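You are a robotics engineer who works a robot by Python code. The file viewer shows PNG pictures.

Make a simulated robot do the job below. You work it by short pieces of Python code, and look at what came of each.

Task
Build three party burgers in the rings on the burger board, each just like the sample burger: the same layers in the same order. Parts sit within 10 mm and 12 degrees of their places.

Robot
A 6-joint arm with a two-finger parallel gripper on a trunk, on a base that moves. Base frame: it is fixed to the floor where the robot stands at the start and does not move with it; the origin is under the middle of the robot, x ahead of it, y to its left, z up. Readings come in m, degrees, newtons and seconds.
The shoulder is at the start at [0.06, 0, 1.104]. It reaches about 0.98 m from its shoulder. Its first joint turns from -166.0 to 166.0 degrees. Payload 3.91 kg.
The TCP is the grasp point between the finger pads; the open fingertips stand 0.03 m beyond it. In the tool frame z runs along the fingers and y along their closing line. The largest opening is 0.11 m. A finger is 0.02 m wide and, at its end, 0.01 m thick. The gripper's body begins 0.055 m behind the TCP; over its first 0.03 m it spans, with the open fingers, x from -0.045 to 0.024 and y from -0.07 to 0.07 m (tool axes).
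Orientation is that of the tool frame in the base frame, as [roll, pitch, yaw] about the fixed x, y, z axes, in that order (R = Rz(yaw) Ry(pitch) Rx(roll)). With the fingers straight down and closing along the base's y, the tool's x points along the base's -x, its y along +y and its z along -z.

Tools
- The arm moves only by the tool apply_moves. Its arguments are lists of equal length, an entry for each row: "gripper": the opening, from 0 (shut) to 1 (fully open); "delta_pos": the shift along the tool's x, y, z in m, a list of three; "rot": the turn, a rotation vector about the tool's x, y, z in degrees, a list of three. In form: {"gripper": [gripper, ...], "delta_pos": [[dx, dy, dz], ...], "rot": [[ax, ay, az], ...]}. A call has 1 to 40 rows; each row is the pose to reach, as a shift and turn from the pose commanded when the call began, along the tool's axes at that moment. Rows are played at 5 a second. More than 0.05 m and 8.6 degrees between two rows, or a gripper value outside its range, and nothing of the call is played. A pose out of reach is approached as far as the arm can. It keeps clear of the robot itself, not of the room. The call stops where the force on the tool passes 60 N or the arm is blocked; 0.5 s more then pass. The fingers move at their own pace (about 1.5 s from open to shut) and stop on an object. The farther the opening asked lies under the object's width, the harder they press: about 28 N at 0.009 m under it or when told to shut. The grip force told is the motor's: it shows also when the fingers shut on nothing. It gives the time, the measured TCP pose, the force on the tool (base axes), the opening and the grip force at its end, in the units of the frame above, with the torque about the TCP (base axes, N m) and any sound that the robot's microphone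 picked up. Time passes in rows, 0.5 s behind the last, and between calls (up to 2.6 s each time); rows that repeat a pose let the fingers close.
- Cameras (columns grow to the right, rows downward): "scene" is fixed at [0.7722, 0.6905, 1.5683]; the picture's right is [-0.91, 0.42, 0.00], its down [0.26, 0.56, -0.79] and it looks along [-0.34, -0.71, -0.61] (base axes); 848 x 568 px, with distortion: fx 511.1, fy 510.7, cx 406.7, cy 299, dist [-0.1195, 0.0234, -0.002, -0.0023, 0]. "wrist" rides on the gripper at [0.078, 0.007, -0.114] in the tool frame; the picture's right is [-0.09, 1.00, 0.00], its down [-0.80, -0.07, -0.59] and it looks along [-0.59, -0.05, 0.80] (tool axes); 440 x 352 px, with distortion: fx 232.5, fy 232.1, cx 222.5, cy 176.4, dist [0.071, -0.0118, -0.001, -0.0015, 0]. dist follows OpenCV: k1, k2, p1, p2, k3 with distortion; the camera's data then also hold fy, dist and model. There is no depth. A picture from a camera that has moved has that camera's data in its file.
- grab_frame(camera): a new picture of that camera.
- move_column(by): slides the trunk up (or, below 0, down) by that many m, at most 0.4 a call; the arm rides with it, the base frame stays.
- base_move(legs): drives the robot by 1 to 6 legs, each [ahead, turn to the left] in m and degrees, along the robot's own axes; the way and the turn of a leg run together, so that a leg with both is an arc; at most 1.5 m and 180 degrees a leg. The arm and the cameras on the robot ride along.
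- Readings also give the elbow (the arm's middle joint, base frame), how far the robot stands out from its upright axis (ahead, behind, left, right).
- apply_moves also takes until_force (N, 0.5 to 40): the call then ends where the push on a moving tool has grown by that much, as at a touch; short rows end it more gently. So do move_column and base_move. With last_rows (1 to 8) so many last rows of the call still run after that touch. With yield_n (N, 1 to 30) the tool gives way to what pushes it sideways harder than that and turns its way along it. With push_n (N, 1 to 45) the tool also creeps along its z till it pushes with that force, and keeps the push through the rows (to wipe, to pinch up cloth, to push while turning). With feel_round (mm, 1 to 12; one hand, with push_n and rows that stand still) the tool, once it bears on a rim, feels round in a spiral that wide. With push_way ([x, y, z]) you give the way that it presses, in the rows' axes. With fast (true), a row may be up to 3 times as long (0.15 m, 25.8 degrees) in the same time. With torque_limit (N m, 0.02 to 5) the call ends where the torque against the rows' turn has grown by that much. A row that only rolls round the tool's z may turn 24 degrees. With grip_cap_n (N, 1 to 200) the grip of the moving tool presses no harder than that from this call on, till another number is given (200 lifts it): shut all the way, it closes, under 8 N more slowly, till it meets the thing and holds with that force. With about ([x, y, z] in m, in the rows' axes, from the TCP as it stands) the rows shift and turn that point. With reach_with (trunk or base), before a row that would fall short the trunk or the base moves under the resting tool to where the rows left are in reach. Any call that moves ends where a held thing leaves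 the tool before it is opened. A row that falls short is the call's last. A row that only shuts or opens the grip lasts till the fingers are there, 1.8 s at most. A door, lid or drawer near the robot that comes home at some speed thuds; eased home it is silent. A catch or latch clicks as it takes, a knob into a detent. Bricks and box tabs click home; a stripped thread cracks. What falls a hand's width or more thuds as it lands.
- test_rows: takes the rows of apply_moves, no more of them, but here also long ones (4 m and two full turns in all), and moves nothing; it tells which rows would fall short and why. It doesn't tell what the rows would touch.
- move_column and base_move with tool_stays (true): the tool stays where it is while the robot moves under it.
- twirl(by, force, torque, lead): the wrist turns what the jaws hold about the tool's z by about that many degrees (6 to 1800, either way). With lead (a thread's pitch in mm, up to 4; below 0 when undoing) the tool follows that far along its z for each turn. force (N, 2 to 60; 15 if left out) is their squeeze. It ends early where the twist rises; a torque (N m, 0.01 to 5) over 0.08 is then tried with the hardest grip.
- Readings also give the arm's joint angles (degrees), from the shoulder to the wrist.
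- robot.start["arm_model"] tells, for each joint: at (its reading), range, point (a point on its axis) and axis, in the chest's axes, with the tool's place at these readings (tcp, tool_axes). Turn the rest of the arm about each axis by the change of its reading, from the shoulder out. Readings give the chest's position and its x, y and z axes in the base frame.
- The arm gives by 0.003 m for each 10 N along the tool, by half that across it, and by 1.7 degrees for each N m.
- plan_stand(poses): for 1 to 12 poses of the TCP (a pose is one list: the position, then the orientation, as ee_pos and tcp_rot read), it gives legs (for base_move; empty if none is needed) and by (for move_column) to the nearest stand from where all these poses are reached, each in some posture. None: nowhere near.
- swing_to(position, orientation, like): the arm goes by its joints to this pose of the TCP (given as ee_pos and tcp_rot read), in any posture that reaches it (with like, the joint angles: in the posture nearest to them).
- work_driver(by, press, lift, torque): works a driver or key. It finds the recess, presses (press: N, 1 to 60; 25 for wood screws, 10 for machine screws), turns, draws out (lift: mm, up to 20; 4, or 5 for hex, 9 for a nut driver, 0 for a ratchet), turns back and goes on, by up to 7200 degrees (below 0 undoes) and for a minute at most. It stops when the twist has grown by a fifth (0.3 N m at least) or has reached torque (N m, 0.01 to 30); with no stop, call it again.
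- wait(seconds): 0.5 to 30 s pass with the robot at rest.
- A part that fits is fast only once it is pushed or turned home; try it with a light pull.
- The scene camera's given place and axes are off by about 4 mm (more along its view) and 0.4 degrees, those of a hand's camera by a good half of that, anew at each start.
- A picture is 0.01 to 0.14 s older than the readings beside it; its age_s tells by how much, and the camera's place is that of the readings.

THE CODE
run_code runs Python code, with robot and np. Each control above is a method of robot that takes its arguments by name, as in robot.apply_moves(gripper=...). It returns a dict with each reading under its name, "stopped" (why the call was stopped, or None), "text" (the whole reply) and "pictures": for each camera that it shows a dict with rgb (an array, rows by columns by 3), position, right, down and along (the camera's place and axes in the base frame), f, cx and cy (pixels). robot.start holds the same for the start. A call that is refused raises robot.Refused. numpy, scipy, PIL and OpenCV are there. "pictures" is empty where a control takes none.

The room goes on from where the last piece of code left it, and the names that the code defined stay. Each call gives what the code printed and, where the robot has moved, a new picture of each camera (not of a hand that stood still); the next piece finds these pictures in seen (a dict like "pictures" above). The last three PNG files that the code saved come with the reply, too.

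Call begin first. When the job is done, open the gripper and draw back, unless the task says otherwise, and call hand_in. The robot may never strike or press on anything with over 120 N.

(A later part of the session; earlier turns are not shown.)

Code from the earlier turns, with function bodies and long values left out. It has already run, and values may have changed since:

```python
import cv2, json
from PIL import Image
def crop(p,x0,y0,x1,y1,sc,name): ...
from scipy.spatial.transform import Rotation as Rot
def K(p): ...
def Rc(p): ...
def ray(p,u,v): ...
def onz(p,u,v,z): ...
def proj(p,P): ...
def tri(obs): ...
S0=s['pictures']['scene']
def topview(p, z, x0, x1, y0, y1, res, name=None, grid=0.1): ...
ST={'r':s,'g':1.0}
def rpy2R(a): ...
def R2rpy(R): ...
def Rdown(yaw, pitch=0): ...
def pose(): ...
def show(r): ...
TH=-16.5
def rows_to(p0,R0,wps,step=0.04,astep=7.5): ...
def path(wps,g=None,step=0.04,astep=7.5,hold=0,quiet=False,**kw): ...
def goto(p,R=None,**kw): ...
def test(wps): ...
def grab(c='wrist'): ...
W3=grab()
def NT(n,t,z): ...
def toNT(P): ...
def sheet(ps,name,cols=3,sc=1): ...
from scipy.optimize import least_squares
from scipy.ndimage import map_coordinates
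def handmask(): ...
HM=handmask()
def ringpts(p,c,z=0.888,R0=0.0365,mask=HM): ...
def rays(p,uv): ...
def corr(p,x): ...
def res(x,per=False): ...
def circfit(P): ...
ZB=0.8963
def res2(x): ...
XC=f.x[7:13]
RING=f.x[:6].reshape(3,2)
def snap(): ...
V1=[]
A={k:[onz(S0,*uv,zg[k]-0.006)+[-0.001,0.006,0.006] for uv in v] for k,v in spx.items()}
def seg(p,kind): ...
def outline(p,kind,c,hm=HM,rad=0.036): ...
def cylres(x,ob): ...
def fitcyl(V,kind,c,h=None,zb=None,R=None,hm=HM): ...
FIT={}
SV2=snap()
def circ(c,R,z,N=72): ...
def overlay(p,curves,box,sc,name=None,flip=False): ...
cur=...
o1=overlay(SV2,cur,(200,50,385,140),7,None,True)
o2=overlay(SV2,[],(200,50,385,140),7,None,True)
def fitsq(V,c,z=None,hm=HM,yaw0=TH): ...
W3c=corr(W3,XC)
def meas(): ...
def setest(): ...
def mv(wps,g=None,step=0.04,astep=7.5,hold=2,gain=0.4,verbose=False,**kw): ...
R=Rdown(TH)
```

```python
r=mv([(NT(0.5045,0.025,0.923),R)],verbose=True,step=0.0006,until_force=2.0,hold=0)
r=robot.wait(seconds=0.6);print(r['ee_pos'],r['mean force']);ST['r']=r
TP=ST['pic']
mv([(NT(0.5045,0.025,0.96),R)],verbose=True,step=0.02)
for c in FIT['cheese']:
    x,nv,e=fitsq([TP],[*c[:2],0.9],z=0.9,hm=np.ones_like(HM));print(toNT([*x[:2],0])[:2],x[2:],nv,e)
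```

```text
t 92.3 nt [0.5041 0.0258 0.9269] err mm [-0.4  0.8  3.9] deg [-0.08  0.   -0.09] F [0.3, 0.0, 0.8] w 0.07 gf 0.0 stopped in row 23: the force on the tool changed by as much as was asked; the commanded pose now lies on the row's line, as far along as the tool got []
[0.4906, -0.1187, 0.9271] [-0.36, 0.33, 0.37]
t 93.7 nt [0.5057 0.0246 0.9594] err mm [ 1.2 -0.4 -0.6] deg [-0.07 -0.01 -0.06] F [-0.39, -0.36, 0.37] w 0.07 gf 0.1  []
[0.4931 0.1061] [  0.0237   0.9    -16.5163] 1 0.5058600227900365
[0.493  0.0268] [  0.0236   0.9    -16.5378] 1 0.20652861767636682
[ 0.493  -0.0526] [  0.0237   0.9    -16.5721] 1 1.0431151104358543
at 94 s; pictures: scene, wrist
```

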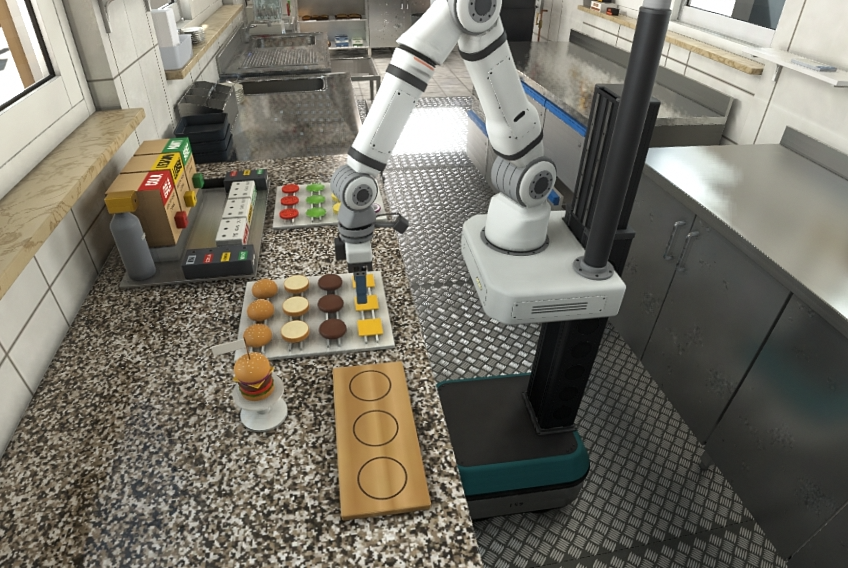

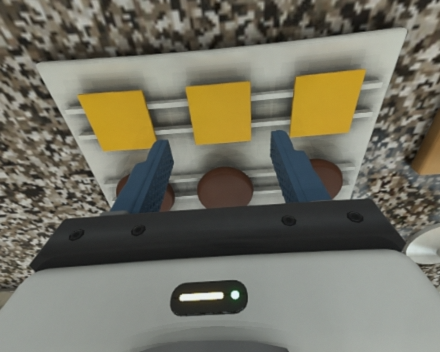

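```python
ZR=0.8968
def hmask(p):
    im=p['rgb'].astype(int);r,g,b=im[...,0],im[...,1],im[...,2]
    blue=((b-r)>14)&(b>=g)&(b<175)
    blue[:120]=False
    blue=cv2.morphologyEx(blue.astype(np.uint8),cv2.MORPH_OPEN,np.ones((3,3),np.uint8))
    m=1-cv2.dilate(blue,np.ones((7,7),np.uint8))
    cv2.fillPoly(m,[np.array([(0,352),(0,216),(440,190),(440,352)])],0)
    return m
# kind: row n, ts, radius, silhouette z range above its bottom, thickness
T1=(0.1052,0.0255,-0.0542);T2=(-0.4005,-0.480,-0.560)
PART={'bun':dict(n=0.642,ts=T1,R=0.0275,s=(0.004,0.0135),h=0.014),
 'let':dict(n=0.5955,ts=T2,R=0.028,s=(0.002,0.002),h=0.004),
 'tom':dict(n=0.669,ts=T2,R=0.026,s=(0.001,0.006),h=0.007),
 'patty':dict(n=0.5685,ts=T1,R=0.0263,s=(0.005,0.008),h=0.012),
 'cheese':dict(n=0.4945,ts=T1,R=0.0237,s=(0.002,0.002),h=0.003),
 'onion':dict(n=0.448,ts=T2,R=0.0262,s=(0.002,0.004),h=0.006),
 'top':dict(n=0.7155,ts=T1,R=0.0273,s=(0.003,0.012),h=0.025)}
def locate(p,kind,c,zb,free=False):
    d=PART[kind];c=np.array([c[0],c[1],zb+d['s'][1]])
    if kind=='cheese':
        x,nv,e=fitsq([p],c,z=zb+0.002,hm=hmask(p),yaw0=R2rpy(p['tR'])[2]%90);return x[:2],x[2],e,x[4]
    x,nv,e=fitcyl([p],kind,c,h=d['s'][1]-d['s'][0],zb=zb+d['s'][0],R=None if free else d['R'],hm=hmask(p))
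    return x[:2],x[2],e,0
def approach(kind,i,yaw,dz,extra=0.014,zt=1.03):
    d=PART[kind];c=NT(d['n'],d['ts'][i],0);R=Rdown(TH+yaw);g=(2*d['R']+extra)/0.11
    p0=ST['cp'];w=[]
    if p0[2]<zt-0.005: w.append(([p0[0],p0[1],zt],ST['cR']))
    mv(w+[(c+[0,0,zt],R)],g=g,hold=1)
    mv([(c+[0,0,0.965],R)],step=0.025)
    p=ST['pic'];xy,rr,e,a=locate(p,kind,c,ZR,True)
    print('seen',kind,i,toNT([*xy,0])[:2],'vs grid mm',(toNT([*(xy-c[:2]),0])[:2]*1000).round(1),'R',round(rr,4),'rms',round(e,2),a)
    assert np.linalg.norm(xy-c[:2])<0.005 and e<1.6
    xy=0.6*(ST['cp'][:2]+xy-p['tp'][:2])+0.4*c[:2]
    mv([([*xy,0.948],R)],step=0.01,gain=0.3)
    r=mv([([*xy,ZR+0.03+dz],R)],step=0.004,until_force=3,verbose=True,gain=0.3)
    return r
r=approach('bun',0,60,0.002)
overlay(ST['pic'],[],(100,50,340,210),4,'a.png');
```

```text
seen bun 0 [0.6424 0.1064] vs grid mm [0.4 1.2] R 0.0273 rms 0.19 0
t 99.8 nt [0.6431 0.1046 0.9284] err mm [ 0.8 -0.8 -0.4] deg [ 0.28 -0.04  0.25] F [-0.26, -0.29, 0.15] w 0.069 gf 0.0  []
at 100 s; pictures: scene, wrist, a.png
```

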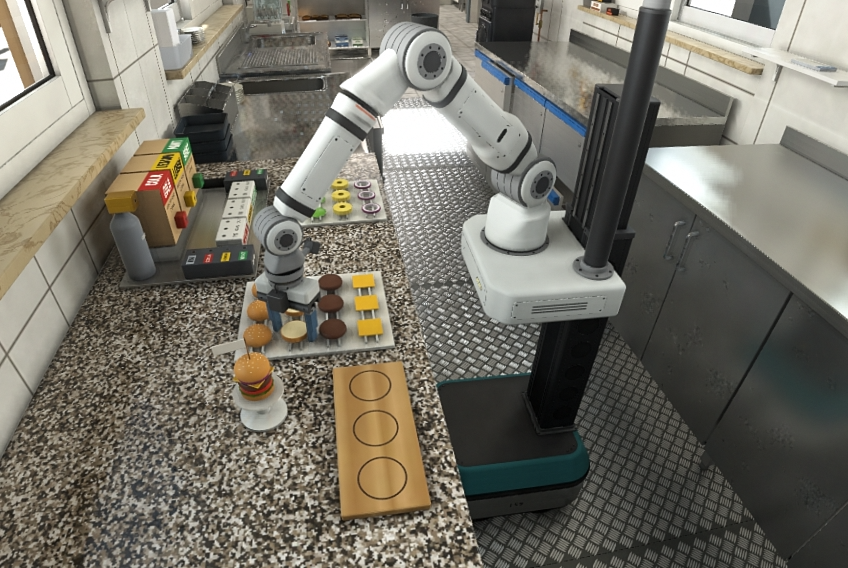

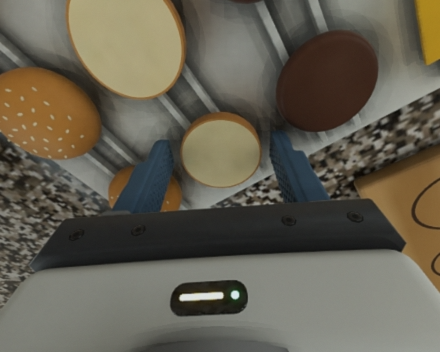

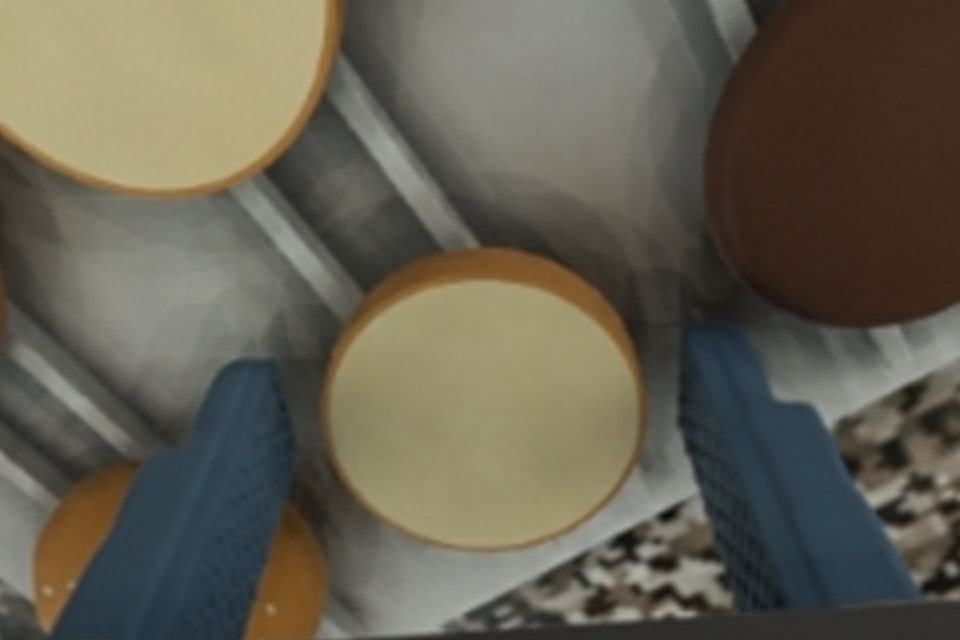

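```python
def grip(kind,cap=5,under=0.009):
    d=PART[kind];g=(2*d['R']-under)/0.11
    r=mv([(ST['cp'],None)],g=g,hold=5,grip_cap_n=cap,verbose=True,gain=0)
    ST['gz']=ST['cp'][2]
    return r
def heldoff(kind):
    p=ST['pic'];zb=p['tp'][2]-(ST['gz']-ZR)
    xy,rr,e,a=locate(p,kind,p['tp'],zb,True)
    off=p['tR'].T@np.array([*(xy-p['tp'][:2]),0])
    print('held offset tool mm',(off[:2]*1000).round(1),'R',round(rr,4),'rms',round(e,2),'a',round(a,1),'w',ST['r']['gripper_width'],'gf',ST['r']['grip_force'])
    return off,rr,e
def lift(kind,zt=1.0):
    p=ST['cp']
    mv([(p+[0,0,0.012],None)],step=0.004,hold=0,gain=0)
    mv([([p[0],p[1],zt],None)],step=0.02,gain=0.3)
    return heldoff(kind)
grip('bun');heldoff('bun');off=lift('bun')
overlay(ST['pic'],[],(100,50,340,210),4,'a.png');
```

```text
t 102.4 nt [0.643  0.1043 0.9284] err mm [ 0.5 -0.9 -0.3] deg [0.14 0.05 0.17] F [-0.11, 0.04, 0.29] w 0.0539 gf 5.6  []
held offset tool mm [1.9 2.5] R 0.0239 rms 5.51 a 0 w 0.0539 gf 5.6
held offset tool mm [ 0.1 -0.6] R 0.0266 rms 10.73 a 0 w 0.0539 gf 5.7
at 105 s; pictures: scene, wrist, a.png
```

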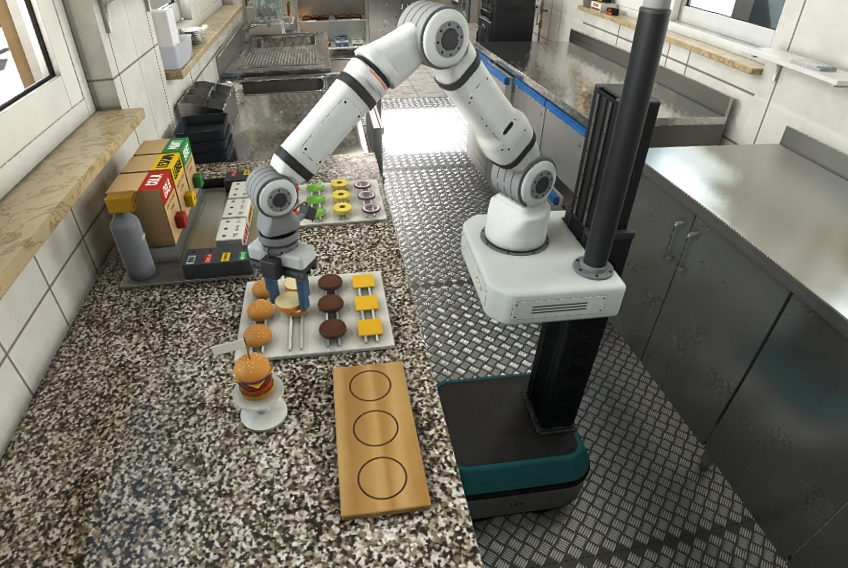

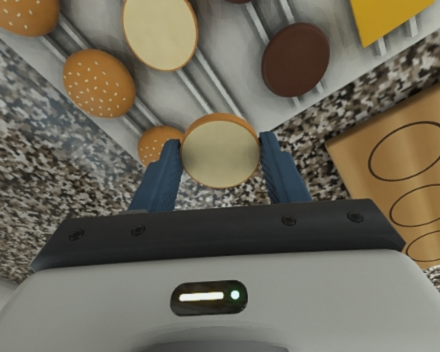

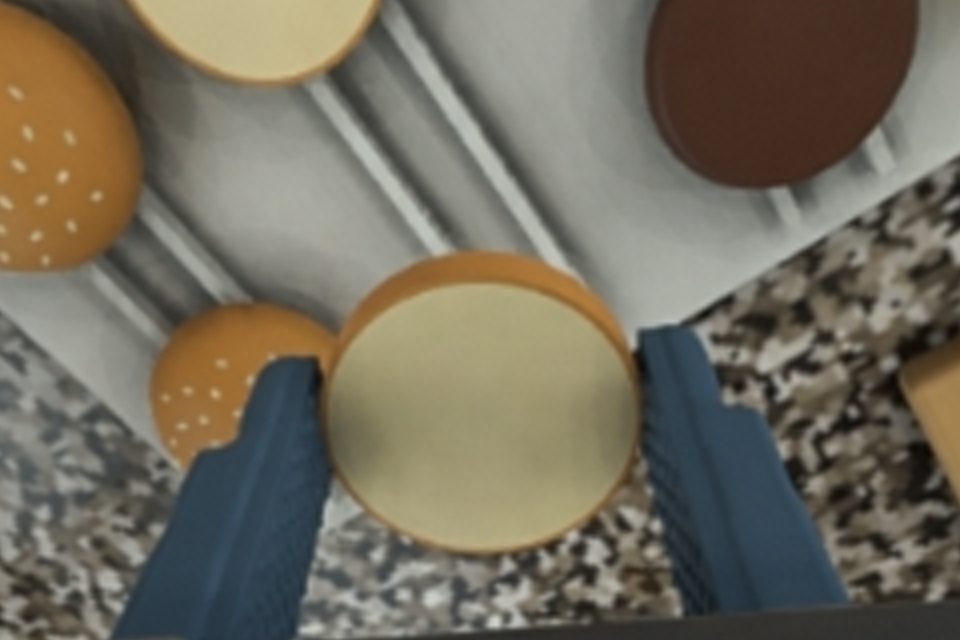

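```python
def silh(p,c,R,z0,z1,N=60):
    P=np.vstack([circ(c,R,z0,180),circ(c,R,z1,180)]);uv=proj(p,P).astype(np.float32)
    h=cv2.convexHull(uv)[:,0];h=np.vstack([h,h[:1]])
    L=np.r_[0,np.cumsum(np.linalg.norm(np.diff(h,axis=0),axis=1))];s_=np.linspace(0,L[-1],N,endpoint=False)
    f=lambda s:np.stack([np.interp(s%L[-1],L,h[:,0]),np.interp(s%L[-1],L,h[:,1])],1)
    q=f(s_);tg=f(s_+1)-f(s_-1);nr=np.stack([tg[:,1],-tg[:,0]],1);nr/=np.linalg.norm(nr,axis=1)[:,None]
    nr*=np.sign(((q-q.mean(0))*nr).sum(1))[:,None]
    return q,nr
def feat(p,kind):
    im=cv2.GaussianBlur(p['rgb'].astype(np.float32),(0,0),0.6);r,g,b=im[...,0],im[...,1],im[...,2];s=r+g+b+15
    return {'bun':(r-b)/s,'top':(r-b)/s,'let':(2*g-r-b)/s,'tom':(r-g)/s,'patty':(r-g)/s*2-np.log(s)*0.25,'onion':(r+b-2*g)/s,'cheese':(r+g-2*b)/s}[kind]
def edgefit(p,kind,c,zb,W=5,ret=False):
    d=PART[kind];F=feat(p,kind);hm=hmask(p);c=np.array(c[:2],float);z0,z1=zb+d['s'][0],zb+d['s'][1]
    for it,w in enumerate((W,3,2)):
        q,nr=silh(p,c,d['R'],z0,z1);ss=np.linspace(-w,w,8*w+1);pts=[]
        for a,b in zip(q,nr):
            if not(3<a[0]<436 and 3<a[1]<348) or not hm[int(a[1]),int(a[0])]: continue
            uv=a+ss[:,None]*b;v=map_coordinates(F,[uv[:,1],uv[:,0]],order=1);gr=-np.gradient(v,ss);k=gr.argmax()
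            if gr[k]>0.008 and 0<k<len(ss)-1: pts.append(uv[k])
        ob=[(p['position'],rays(p,pts)@Rc(p))]
        f=least_squares(lambda x:cylres([x[0],x[1],d['R'],z0,z1],ob),c,x_scale=0.001,loss='cauchy',f_scale=0.6);c=f.x
    return c,len(pts),float(np.median(abs(f.fun)))
def heldoff(kind):
    p=ST['pic'];zb=p['tp'][2]-(ST['gz']-ZR)
    if kind=='cheese':
        xy,rr,e,a=locate(p,kind,p['tp'],zb,True);n=(round(rr,4),round(a,1))
    else: xy,n,e=edgefit(p,kind,p['tp'],zb)
    off=p['tR'].T@np.array([*(xy-p['tp'][:2]),0])
    print('held offset tool mm',(off[:2]*1000).round(1),n,'res',round(e,2),'w',ST['r']['gripper_width'],'gf',ST['r']['grip_force'])
    d=PART[kind]
    ST['ov']=overlay(p,[(circ(xy,d['R'],zb+z),(0,255,255)) for z in d['s']],(150,80,290,210),4)
    return off
off=heldoff('bun');Image.fromarray(ST['ov']).save('a.png')
H=[ZB]*3
def carry(k,yaw,off,zt=1.03):
    R=Rdown(TH+yaw);c=np.array([*RING[k],0])-R@off;c[2]=0
    p=toNT(ST['cp']);w=[]
    if p[2]<zt-0.005:w.append((NT(p[0],p[1],zt),ST['cR']))
    w+=[(NT(0.52,max(0.15,p[1]),zt),R),(c+[0,0,zt],R)]
    mv(w,step=0.035,hold=1)
    z=H[k]+ST['gz']-ZR
    mv([(c+[0,0,z+0.025],R)],step=0.02)
    mv([(c+[0,0,z+0.008],R)],step=0.006,verbose=True,gain=0.3)
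    ST['tgt']=(c+[0,0,z],R)
carry(2,60,off)
```

```text
held offset tool mm [-1.6 -0.1] 43 res 0.24 w 0.0539 gf 5.7
t 110.5 nt [0.511  0.4499 0.9373] err mm [1.1 1.1 1.1] deg [-0.13 -0.1  -0.22] F [0.36, -0.38, 0.0] w 0.0539 gf 6.3  []
at 111 s; pictures: scene, wrist, a.png
```

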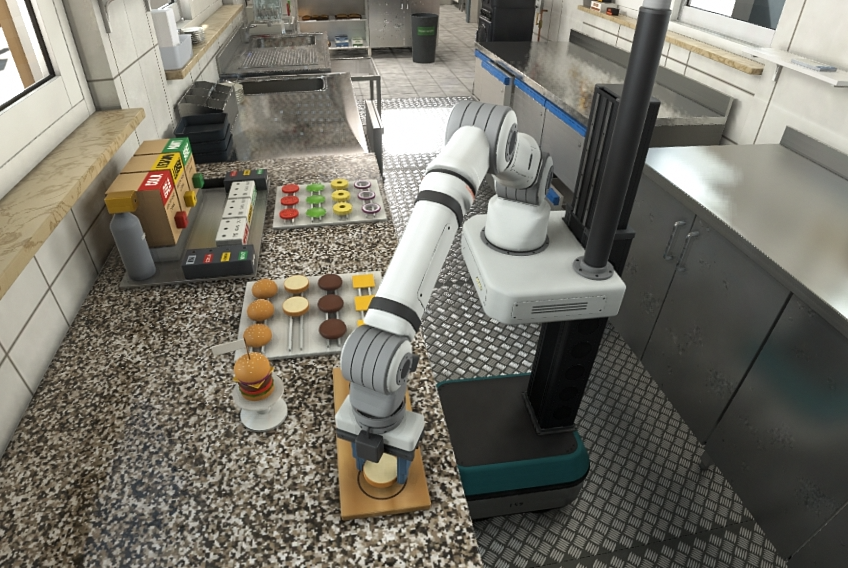

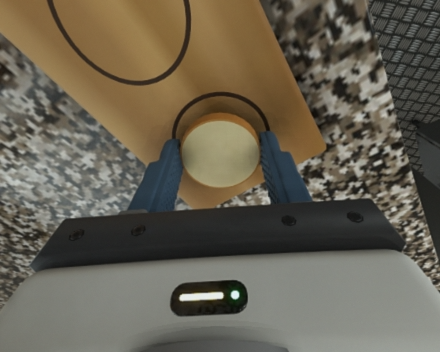

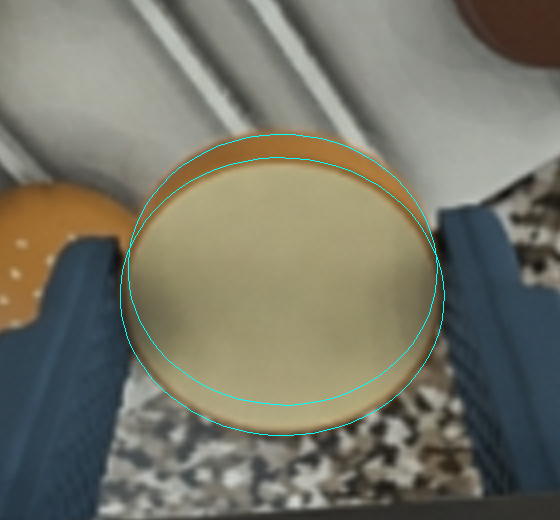

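```python
LOG=[]
def putdown(k,kind,over=0.002,extra=0.012,F=2.0):
    c,R=ST['tgt']
    r=mv([(c-[0,0,over],R)],step=0.0008,until_force=F,hold=0,verbose=True)
    z=ST['pic']['tp'][2];print('z vs planned mm',round((z-c[2])*1000,1),'touch' if r['stopped'] else 'NO TOUCH')
    LOG.append((k,kind,z-(ST['gz']-ZR),bool(r['stopped'])))
    w=ST['r']['gripper_width']
    mv([(ST['cp'],None)],g=min(1,(w+extra)/0.11),hold=4,gain=0)
    print('opened',ST['r']['gripper_width'])
    assert ST['r']['gripper_width']>w+0.006
    p=ST['cp']
    mv([(p+[0,0,0.012],None)],step=0.004,hold=0,gain=0)
    mv([(p+[0,0,0.04],None)],step=0.015,gain=0.3)
    check(k,kind)
def check(k,kind):
    p=ST['pic'];d=PART[kind]
    if kind=='cheese':
        xy,rr,e,a=locate(p,kind,RING[k],H[k],True);n=(round(rr,4),round(a,1))
    else: xy,n,e=edgefit(p,kind,RING[k],H[k])
    print('PLACED',kind,k,'off mm',(toNT([*(xy-RING[k]),0])[:2]*1000).round(1),n,round(e,2))
    ST['ov2']=overlay(p,[(circ(RING[k],d['R'],H[k]+z),(0,255,255)) for z in d['s']]+[(circ(RING[k],0.0358,ZB),(255,0,255))],(150,50,290,180),4)
    H[k]+=d['h']
putdown(2,'bun');Image.fromarray(ST['ov2']).save('a.png')
```

```text
t 113.4 nt [0.5097 0.4484 0.9275] err mm [-0.2 -0.3  1.3] deg [-0.11 -0.08 -0.21] F [-1.6, 0.6, 1.5] w 0.0539 gf 6.4  []
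z vs planned mm -0.7 NO TOUCH
opened 0.0662
PLACED bun 2 off mm [-1.6 -0.8] 33 0.25
at 117 s; pictures: scene, wrist, a.png
```

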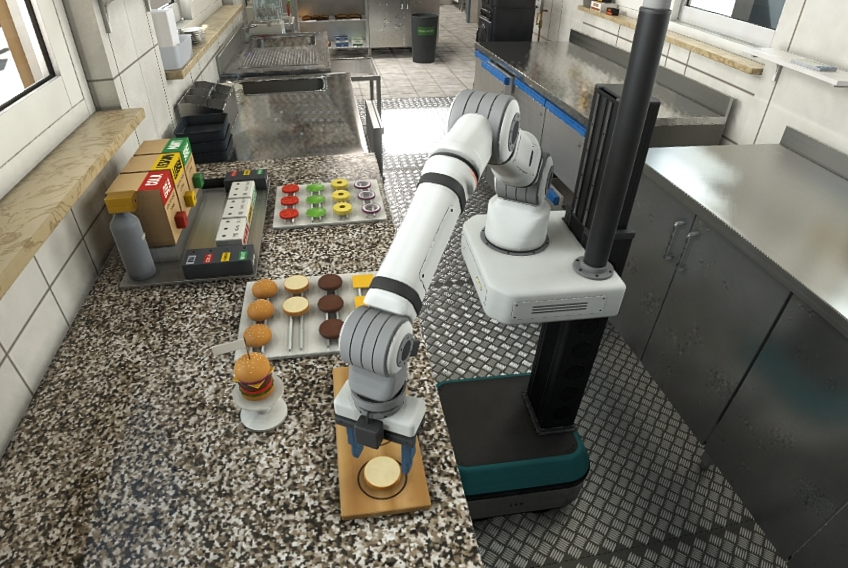

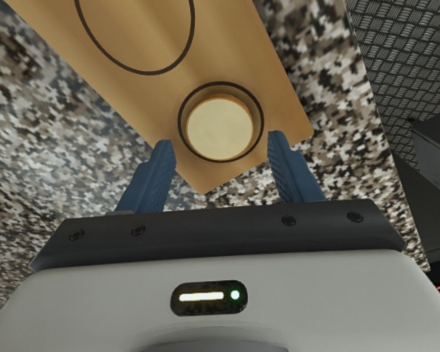

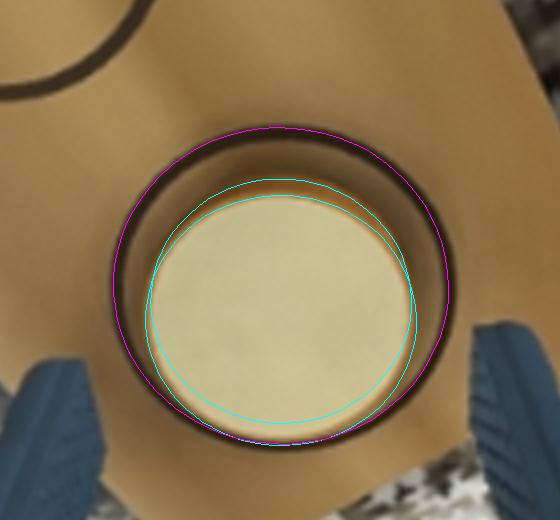

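```python
def leave(zt=1.03):
    p=toNT(ST['cp'])
    if p[1]>0.17:
        z=max(zt,p[2]);mv([(NT(p[0],p[1],z),None),(NT(0.52,0.12,z),None)],hold=0,gain=0.3)
def do(kind,i,k,yaw,dz,yaw2=None,zt=1.03,cap=5):
    leave(zt)
    r=approach(kind,i,yaw,dz,zt=zt);assert not r['stopped']
    r=grip(kind,cap);assert abs(r['gripper_width']-PART[kind].get('w',2*PART[kind]['R']))<0.004 and r['grip_force']>2
    off=lift(kind);assert np.linalg.norm(off)<0.005 and ST['r']['grip_force']>2
    ov=ST['ov']
    carry(k,yaw if yaw2 is None else yaw2,off,zt);assert ST['r']['grip_force']>2 and not ST['r']['stopped']
    pre=overlay(ST['pic'],[],(150,80,290,210),4)
    putdown(k,kind)
    return np.hstack([ov,pre,ST['ov2']])
o1=do('bun',1,1,60,0.002);o2=do('bun',2,0,60,0.002)
Image.fromarray(np.vstack([o1,o2])).save('a.png')
```

```text
seen bun 1 [0.6424 0.0259] vs grid mm [0.4 0.4] R 0.0273 rms 0.2 0
t 124.4 nt [0.6437 0.0263 0.9301] err mm [0.7 0.2 1.3] deg [0.24 0.21 0.16] F [-0.28, 0.18, -0.11] w 0.069 gf 0.0  []
t 127.0 nt [0.644  0.0266 0.9299] err mm [0.7 0.4 0.7] deg [0.16 0.16 0.11] F [-0.13, -0.04, 0.01] w 0.0541 gf 7.4  []
held offset tool mm [ 0.7 -0.2] 37 res 0.16 w 0.0541 gf 7.6
t 134.6 nt [0.5104 0.3551 0.9367] err mm [-0.3 -1.  -0. ] deg [-0.09 -0.18  0.08] F [0.18, 0.02, 0.02] w 0.0541 gf 7.3  []
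t 137.7 nt [0.5116 0.3556 0.9287] err mm [ 0.9 -0.6  2.1] deg [-0.05 -0.09  0.16] F [-0.4, 0.3, 1.0] w 0.0541 gf 7.0 stopped in row 13: the force on the tool changed by as much as was asked; the commanded pose now lies on the row's line, as far along as the tool got []
z vs planned mm 0.1 touch
opened 0.0658
PLACED bun 1 off mm [-0.3  1.4] 36 0.5
seen bun 2 [ 0.6421 -0.0543] vs grid mm [ 0.1 -0.1] R 0.0277 rms 0.17 0
t 148.6 nt [ 0.6416 -0.0542  0.9284] err mm [-0.6 -0.  -0.4] deg [-0.11  0.14  0.08] F [0.34, -0.38, 0.19] w 0.0689 gf 0.0  []
t 151.4 nt [ 0.6414 -0.0545  0.9285] err mm [-0.6 -0.4 -0.2] deg [ 0.34 -0.04  0.04] F [-0.19, -0.21, 0.45] w 0.054 gf 5.5  []
held offset tool mm [-0.9 -0.2] 34 res 0.13 w 0.054 gf 5.9
t 158.8 nt [0.5079 0.2602 0.9341] err mm [-1.8  0.2 -2.1] deg [-0.24  0.18  0.04] F [0.1, 0.09, -0.02] w 0.054 gf 5.8  []
t 161.6 nt [0.5106 0.2593 0.9275] err mm [ 0.9 -0.7  1.3] deg [-0.12  0.15  0.07] F [0.2, 0.1, -0.3] w 0.054 gf 5.8 stopped in row 11: the force on the tool changed by as much as was asked; the commanded pose now lies on the row's line, as far along as the tool got []
z vs planned mm -0.7 touch
opened 0.066
PLACED bun 0 off mm [ 1.3 -1.1] 43 0.37
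at 165 s; pictures: scene, wrist, a.png
```

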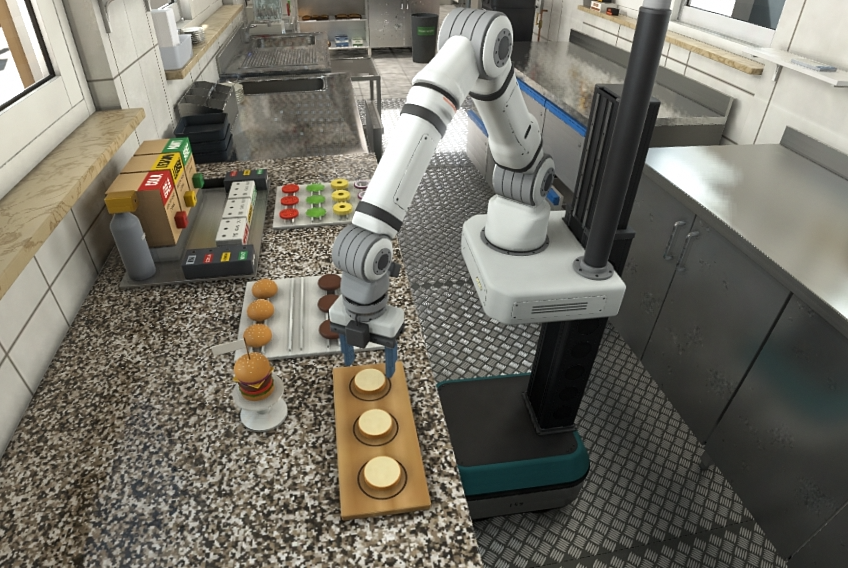

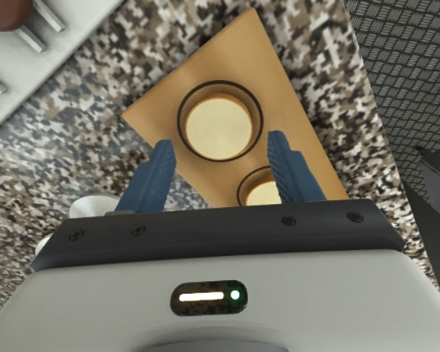

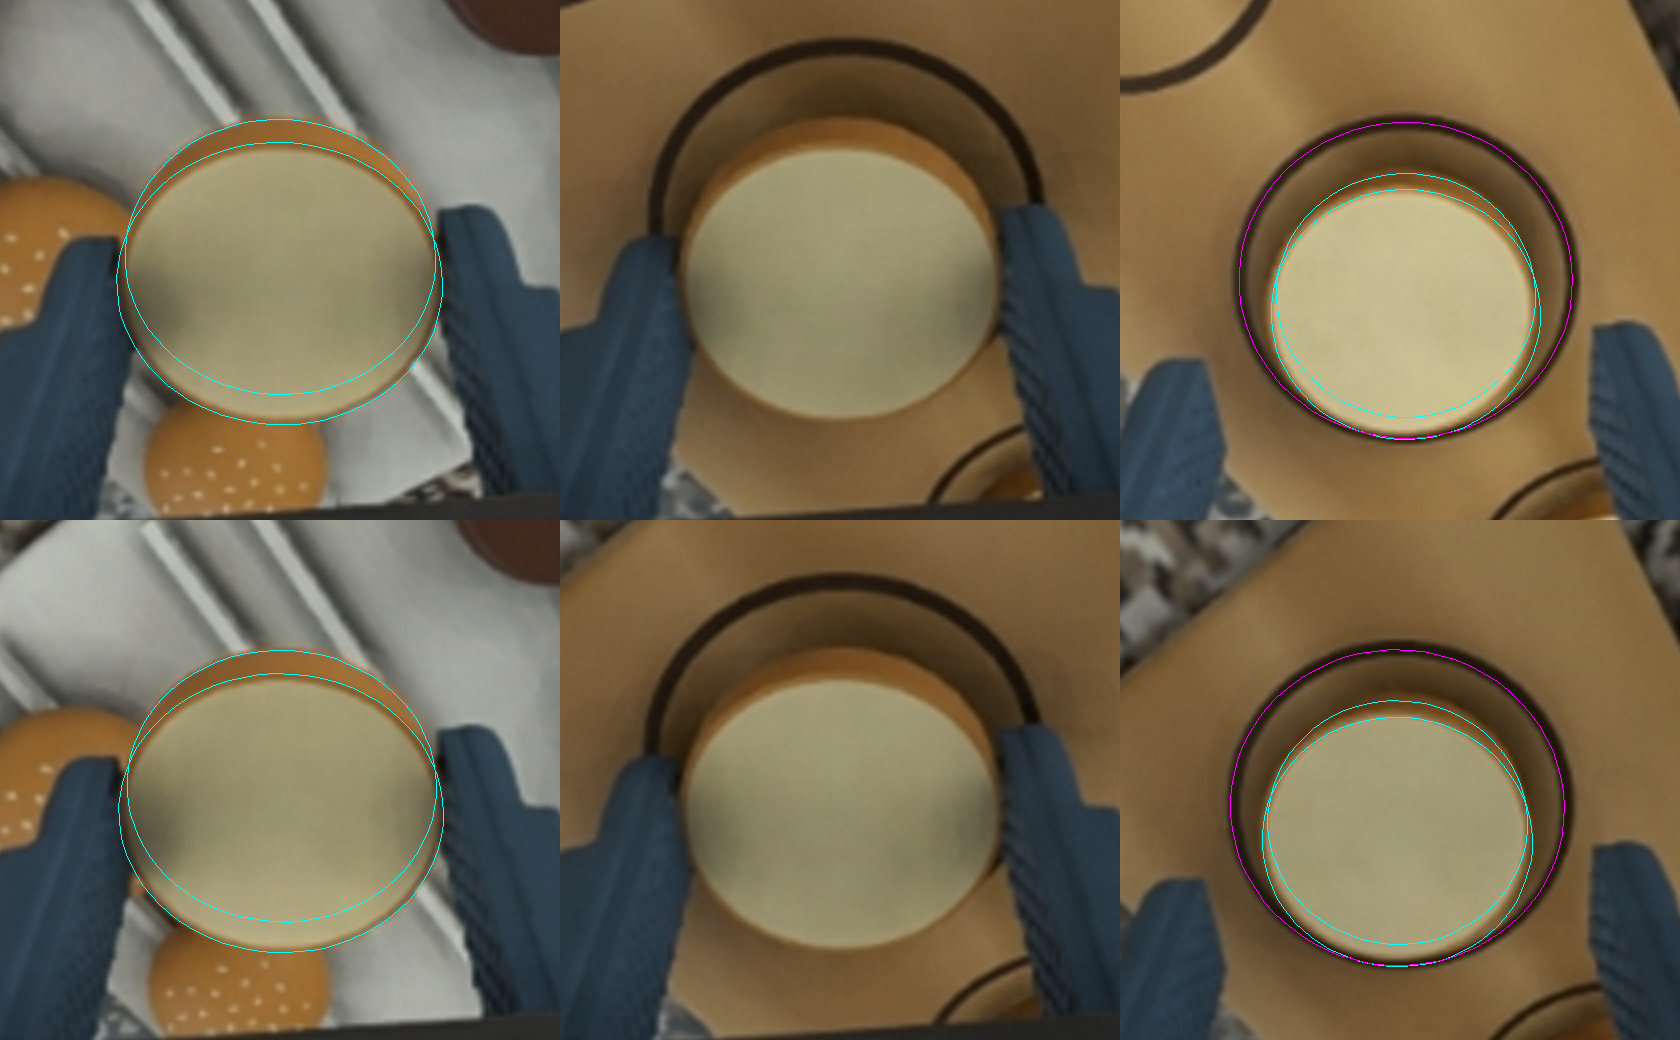

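```python
leave()
r=approach('let',0,60,-0.0015);assert not r['stopped']
o0=overlay(ST['pic'],[],(150,80,290,210),4)
r=grip('let');o1=overlay(ST['pic'],[],(150,80,290,210),4)
off=lift('let')
Image.fromarray(np.hstack([o0,o1,ST['ov']])).save('a.png')
```

```text
seen let 0 [ 0.5946 -0.4002] vs grid mm [-0.9  0.3] R 0.028 rms 0.54 0
t 173.7 nt [ 0.596  -0.4009  0.9236] err mm [ 0.3 -0.6 -1.7] deg [0.23 0.12 0.01] F [-0.03, 0.01, -0.13] w 0.0701 gf 0.1  []
t 176.3 nt [ 0.5965 -0.4004  0.9234] err mm [ 0.7  0.1 -1.3] deg [ 0.06  0.12 -0.02] F [0.03, 0.09, -0.11] w 0.0529 gf 5.5  []
held offset tool mm [-0.9 -0.3] 42 res 0.29 w 0.0529 gf 5.9
at 179 s; pictures: scene, wrist, a.png
```

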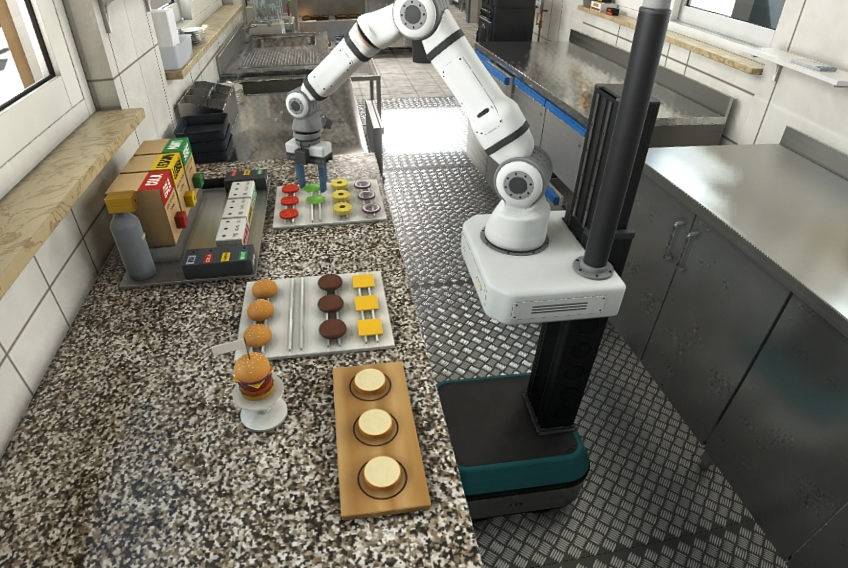

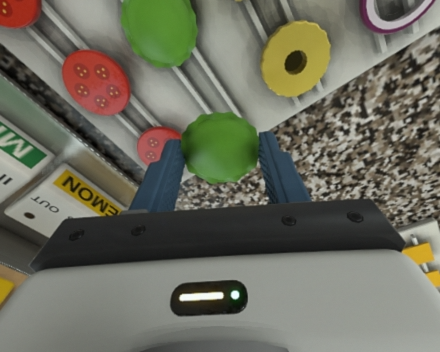

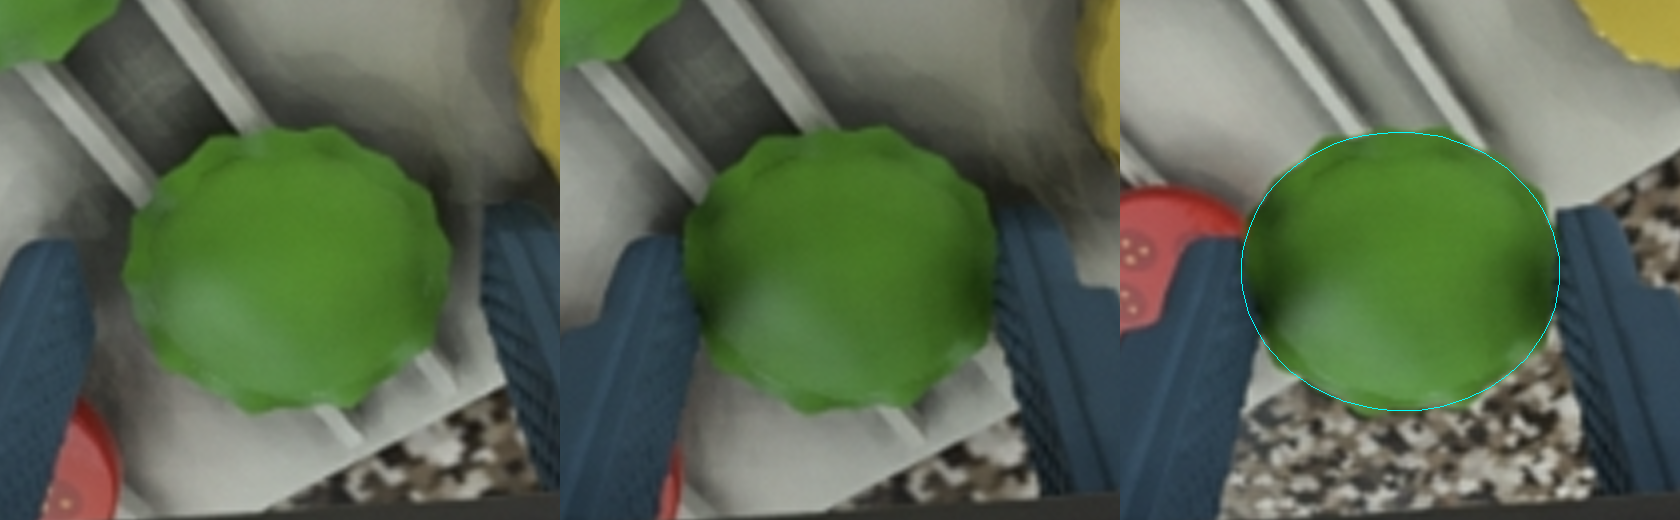

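```python
PART['let']['w']=0.053
def putdown(k,kind,over=0.003,extra=0.012,F=1.8):
    c,R=ST['tgt']
    below=max(0,ZR+0.03-ST['gz'])
    if below>0: over=0.0005
    r=mv([(c-[0,0,over],R)],step=0.0007,until_force=F,hold=1,verbose=True)
    z=ST['pic']['tp'][2];print('z vs planned mm',round((z-c[2])*1000,1),'touch' if r['stopped'] else 'NO TOUCH','tips below part mm',round(below*1000,1))
    LOG.append((k,kind,z-(ST['gz']-ZR),bool(r['stopped'])))
    assert z-c[2]<0.006
    if r['stopped'] and (below>0 or kind in('onion','tom')): mv([(ST['cp']+[0,0,0.0007],None)],hold=0,gain=0)
    w=ST['r']['gripper_width']
    mv([(ST['cp'],None)],g=min(1,(w+extra)/0.11),hold=4,gain=0)
    print('opened',ST['r']['gripper_width'])
    assert ST['r']['gripper_width']>w+0.006
    p=ST['cp']
    mv([(p+[0,0,0.012],None)],step=0.004,hold=0,gain=0)
    mv([(p+[0,0,0.04],None)],step=0.015,gain=0.3)
    check(k,kind)
ov=ST['ov'];carry(2,60,off);assert ST['r']['grip_force']>2
pre=overlay(ST['pic'],[],(150,80,290,210),4)
putdown(2,'let')
Image.fromarray(np.hstack([ov,pre,ST['ov2']])).save('a.png')
```

```text
t 187.0 nt [0.5117 0.4487 0.946 ] err mm [ 1.7 -0.7 -0.3] deg [-0.03  0.01 -0.06] F [0.16, 0.04, -0.13] w 0.0529 gf 5.6  []
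t 189.9 nt [0.5104 0.4486 0.9398] err mm [ 0.3 -0.9  2. ] deg [-0.02 -0.01 -0.03] F [0.3, -1.2, 0.9] w 0.0529 gf 5.7 stopped in row 12: the force on the tool changed by as much as was asked; the commanded pose now lies on the row's line, as far along as the tool got []
z vs planned mm 1.5 touch tips below part mm 2.0
opened 0.0651
PLACED let 2 off mm [ 0.2 -2. ] 51 0.65
at 194 s; pictures: scene, wrist, a.png
```

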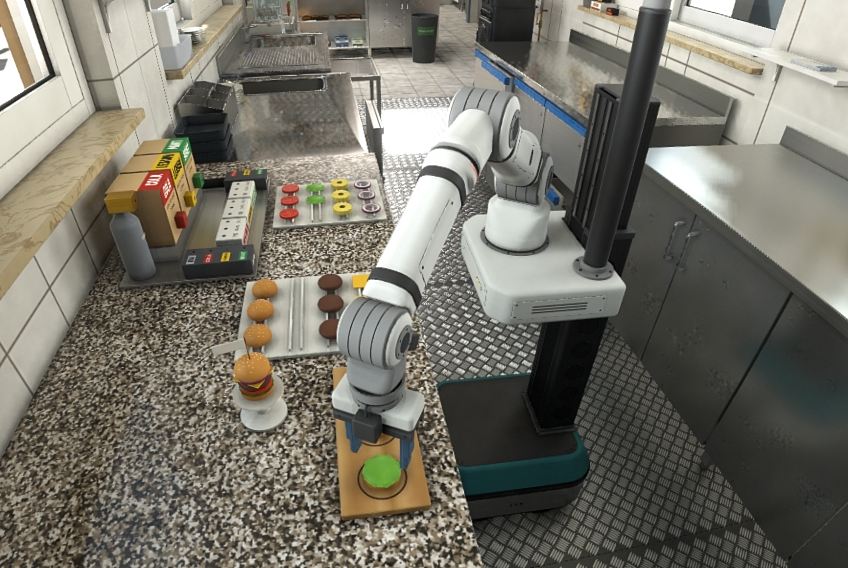

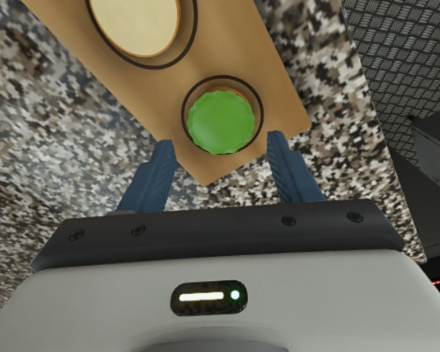

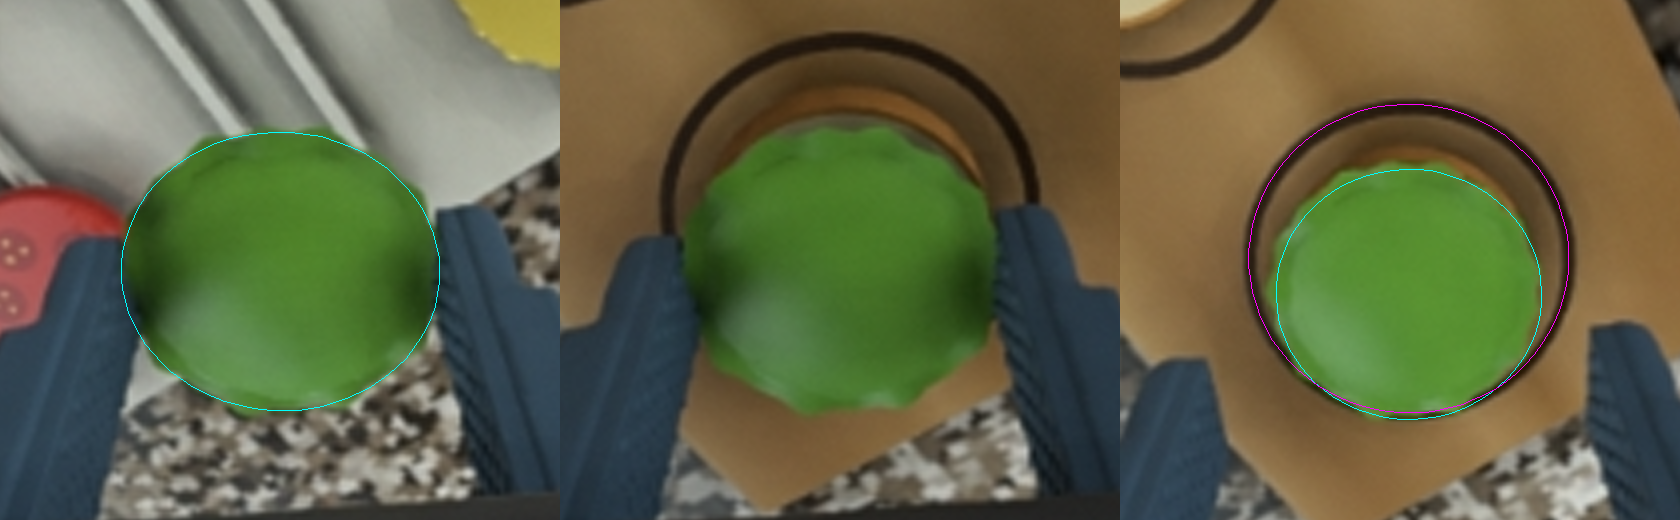

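```python
o1=do('let',1,1,60,-0.001);o2=do('let',2,0,60,-0.001)
Image.fromarray(np.vstack([o1,o2])).save('a.png')
```

```text
seen let 1 [ 0.5948 -0.48  ] vs grid mm [-0.7 -0. ] R 0.0279 rms 0.54 0
t 204.1 nt [ 0.5962 -0.4806  0.9258] err mm [ 1.4 -0.9 -0. ] deg [ 0.12  0.37 -0.03] F [0.1, -0.12, -0.12] w 0.0705 gf 0.1  []
t 206.9 nt [ 0.596  -0.4808  0.9259] err mm [ 0.9 -0.8  0.2] deg [ 0.07  0.26 -0.02] F [0.22, 0.12, 0.06] w 0.0527 gf 7.1  []
held offset tool mm [-1.5 -0.2] 43 res 0.47 w 0.0527 gf 6.9
t 217.5 nt [0.5102 0.3533 0.948 ] err mm [ 0.5 -0.9  0.7] deg [-0.04  0.14  0.04] F [0.09, 0.34, 0.14] w 0.0527 gf 6.6  []
t 220.5 nt [0.5105 0.3542 0.9397] err mm [ 0.9 -0.   0.9] deg [0.03 0.14 0.04] F [-0.6, 0.5, 0.6] w 0.0527 gf 6.9  []
z vs planned mm 0.4 NO TOUCH tips below part mm 1.0
opened 0.065
PLACED let 1 off mm [ 2.  -1.4] 49 0.62
seen let 2 [ 0.5956 -0.5599] vs grid mm [0.1 0.1] R 0.0279 rms 0.61 0
t 234.2 nt [ 0.5972 -0.5605  0.9257] err mm [ 1.8 -0.6 -0.1] deg [-0.21 -0.16 -0.13] F [0.0, 0.68, -0.16] w 0.0699 gf 0.0  []
t 236.8 nt [ 0.5965 -0.5605  0.9258] err mm [ 0.6 -0.4  0. ] deg [ 0.02  0.34 -0.11] F [-0.03, 0.05, -0.03] w 0.0534 gf 3.1  []
held offset tool mm [-0.  -0.1] 45 res 0.28 w 0.0534 gf 2.9
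t 247.5 nt [0.5093 0.2614 0.9468] err mm [-0.8  0.6 -0.5] deg [-0.05  0.05 -0.05] F [0.14, -0.16, -0.45] w 0.0534 gf 3.2  []
t 250.4 nt [0.5103 0.2607 0.9398] err mm [ 0.2 -0.1  1. ] deg [-0.06 -0.04  0.39] F [-0.1, 0.6, 0.3] w 0.0534 gf 3.5 stopped in row 12: the force on the tool changed by as much as was asked; the commanded pose now lies on the row's line, as far along as the tool got []
z vs planned mm 0.5 touch tips below part mm 1.0
opened 0.065
PLACED let 0 off mm [-0.3 -1. ] 53 0.62
at 254 s; pictures: scene, wrist, a.png
```

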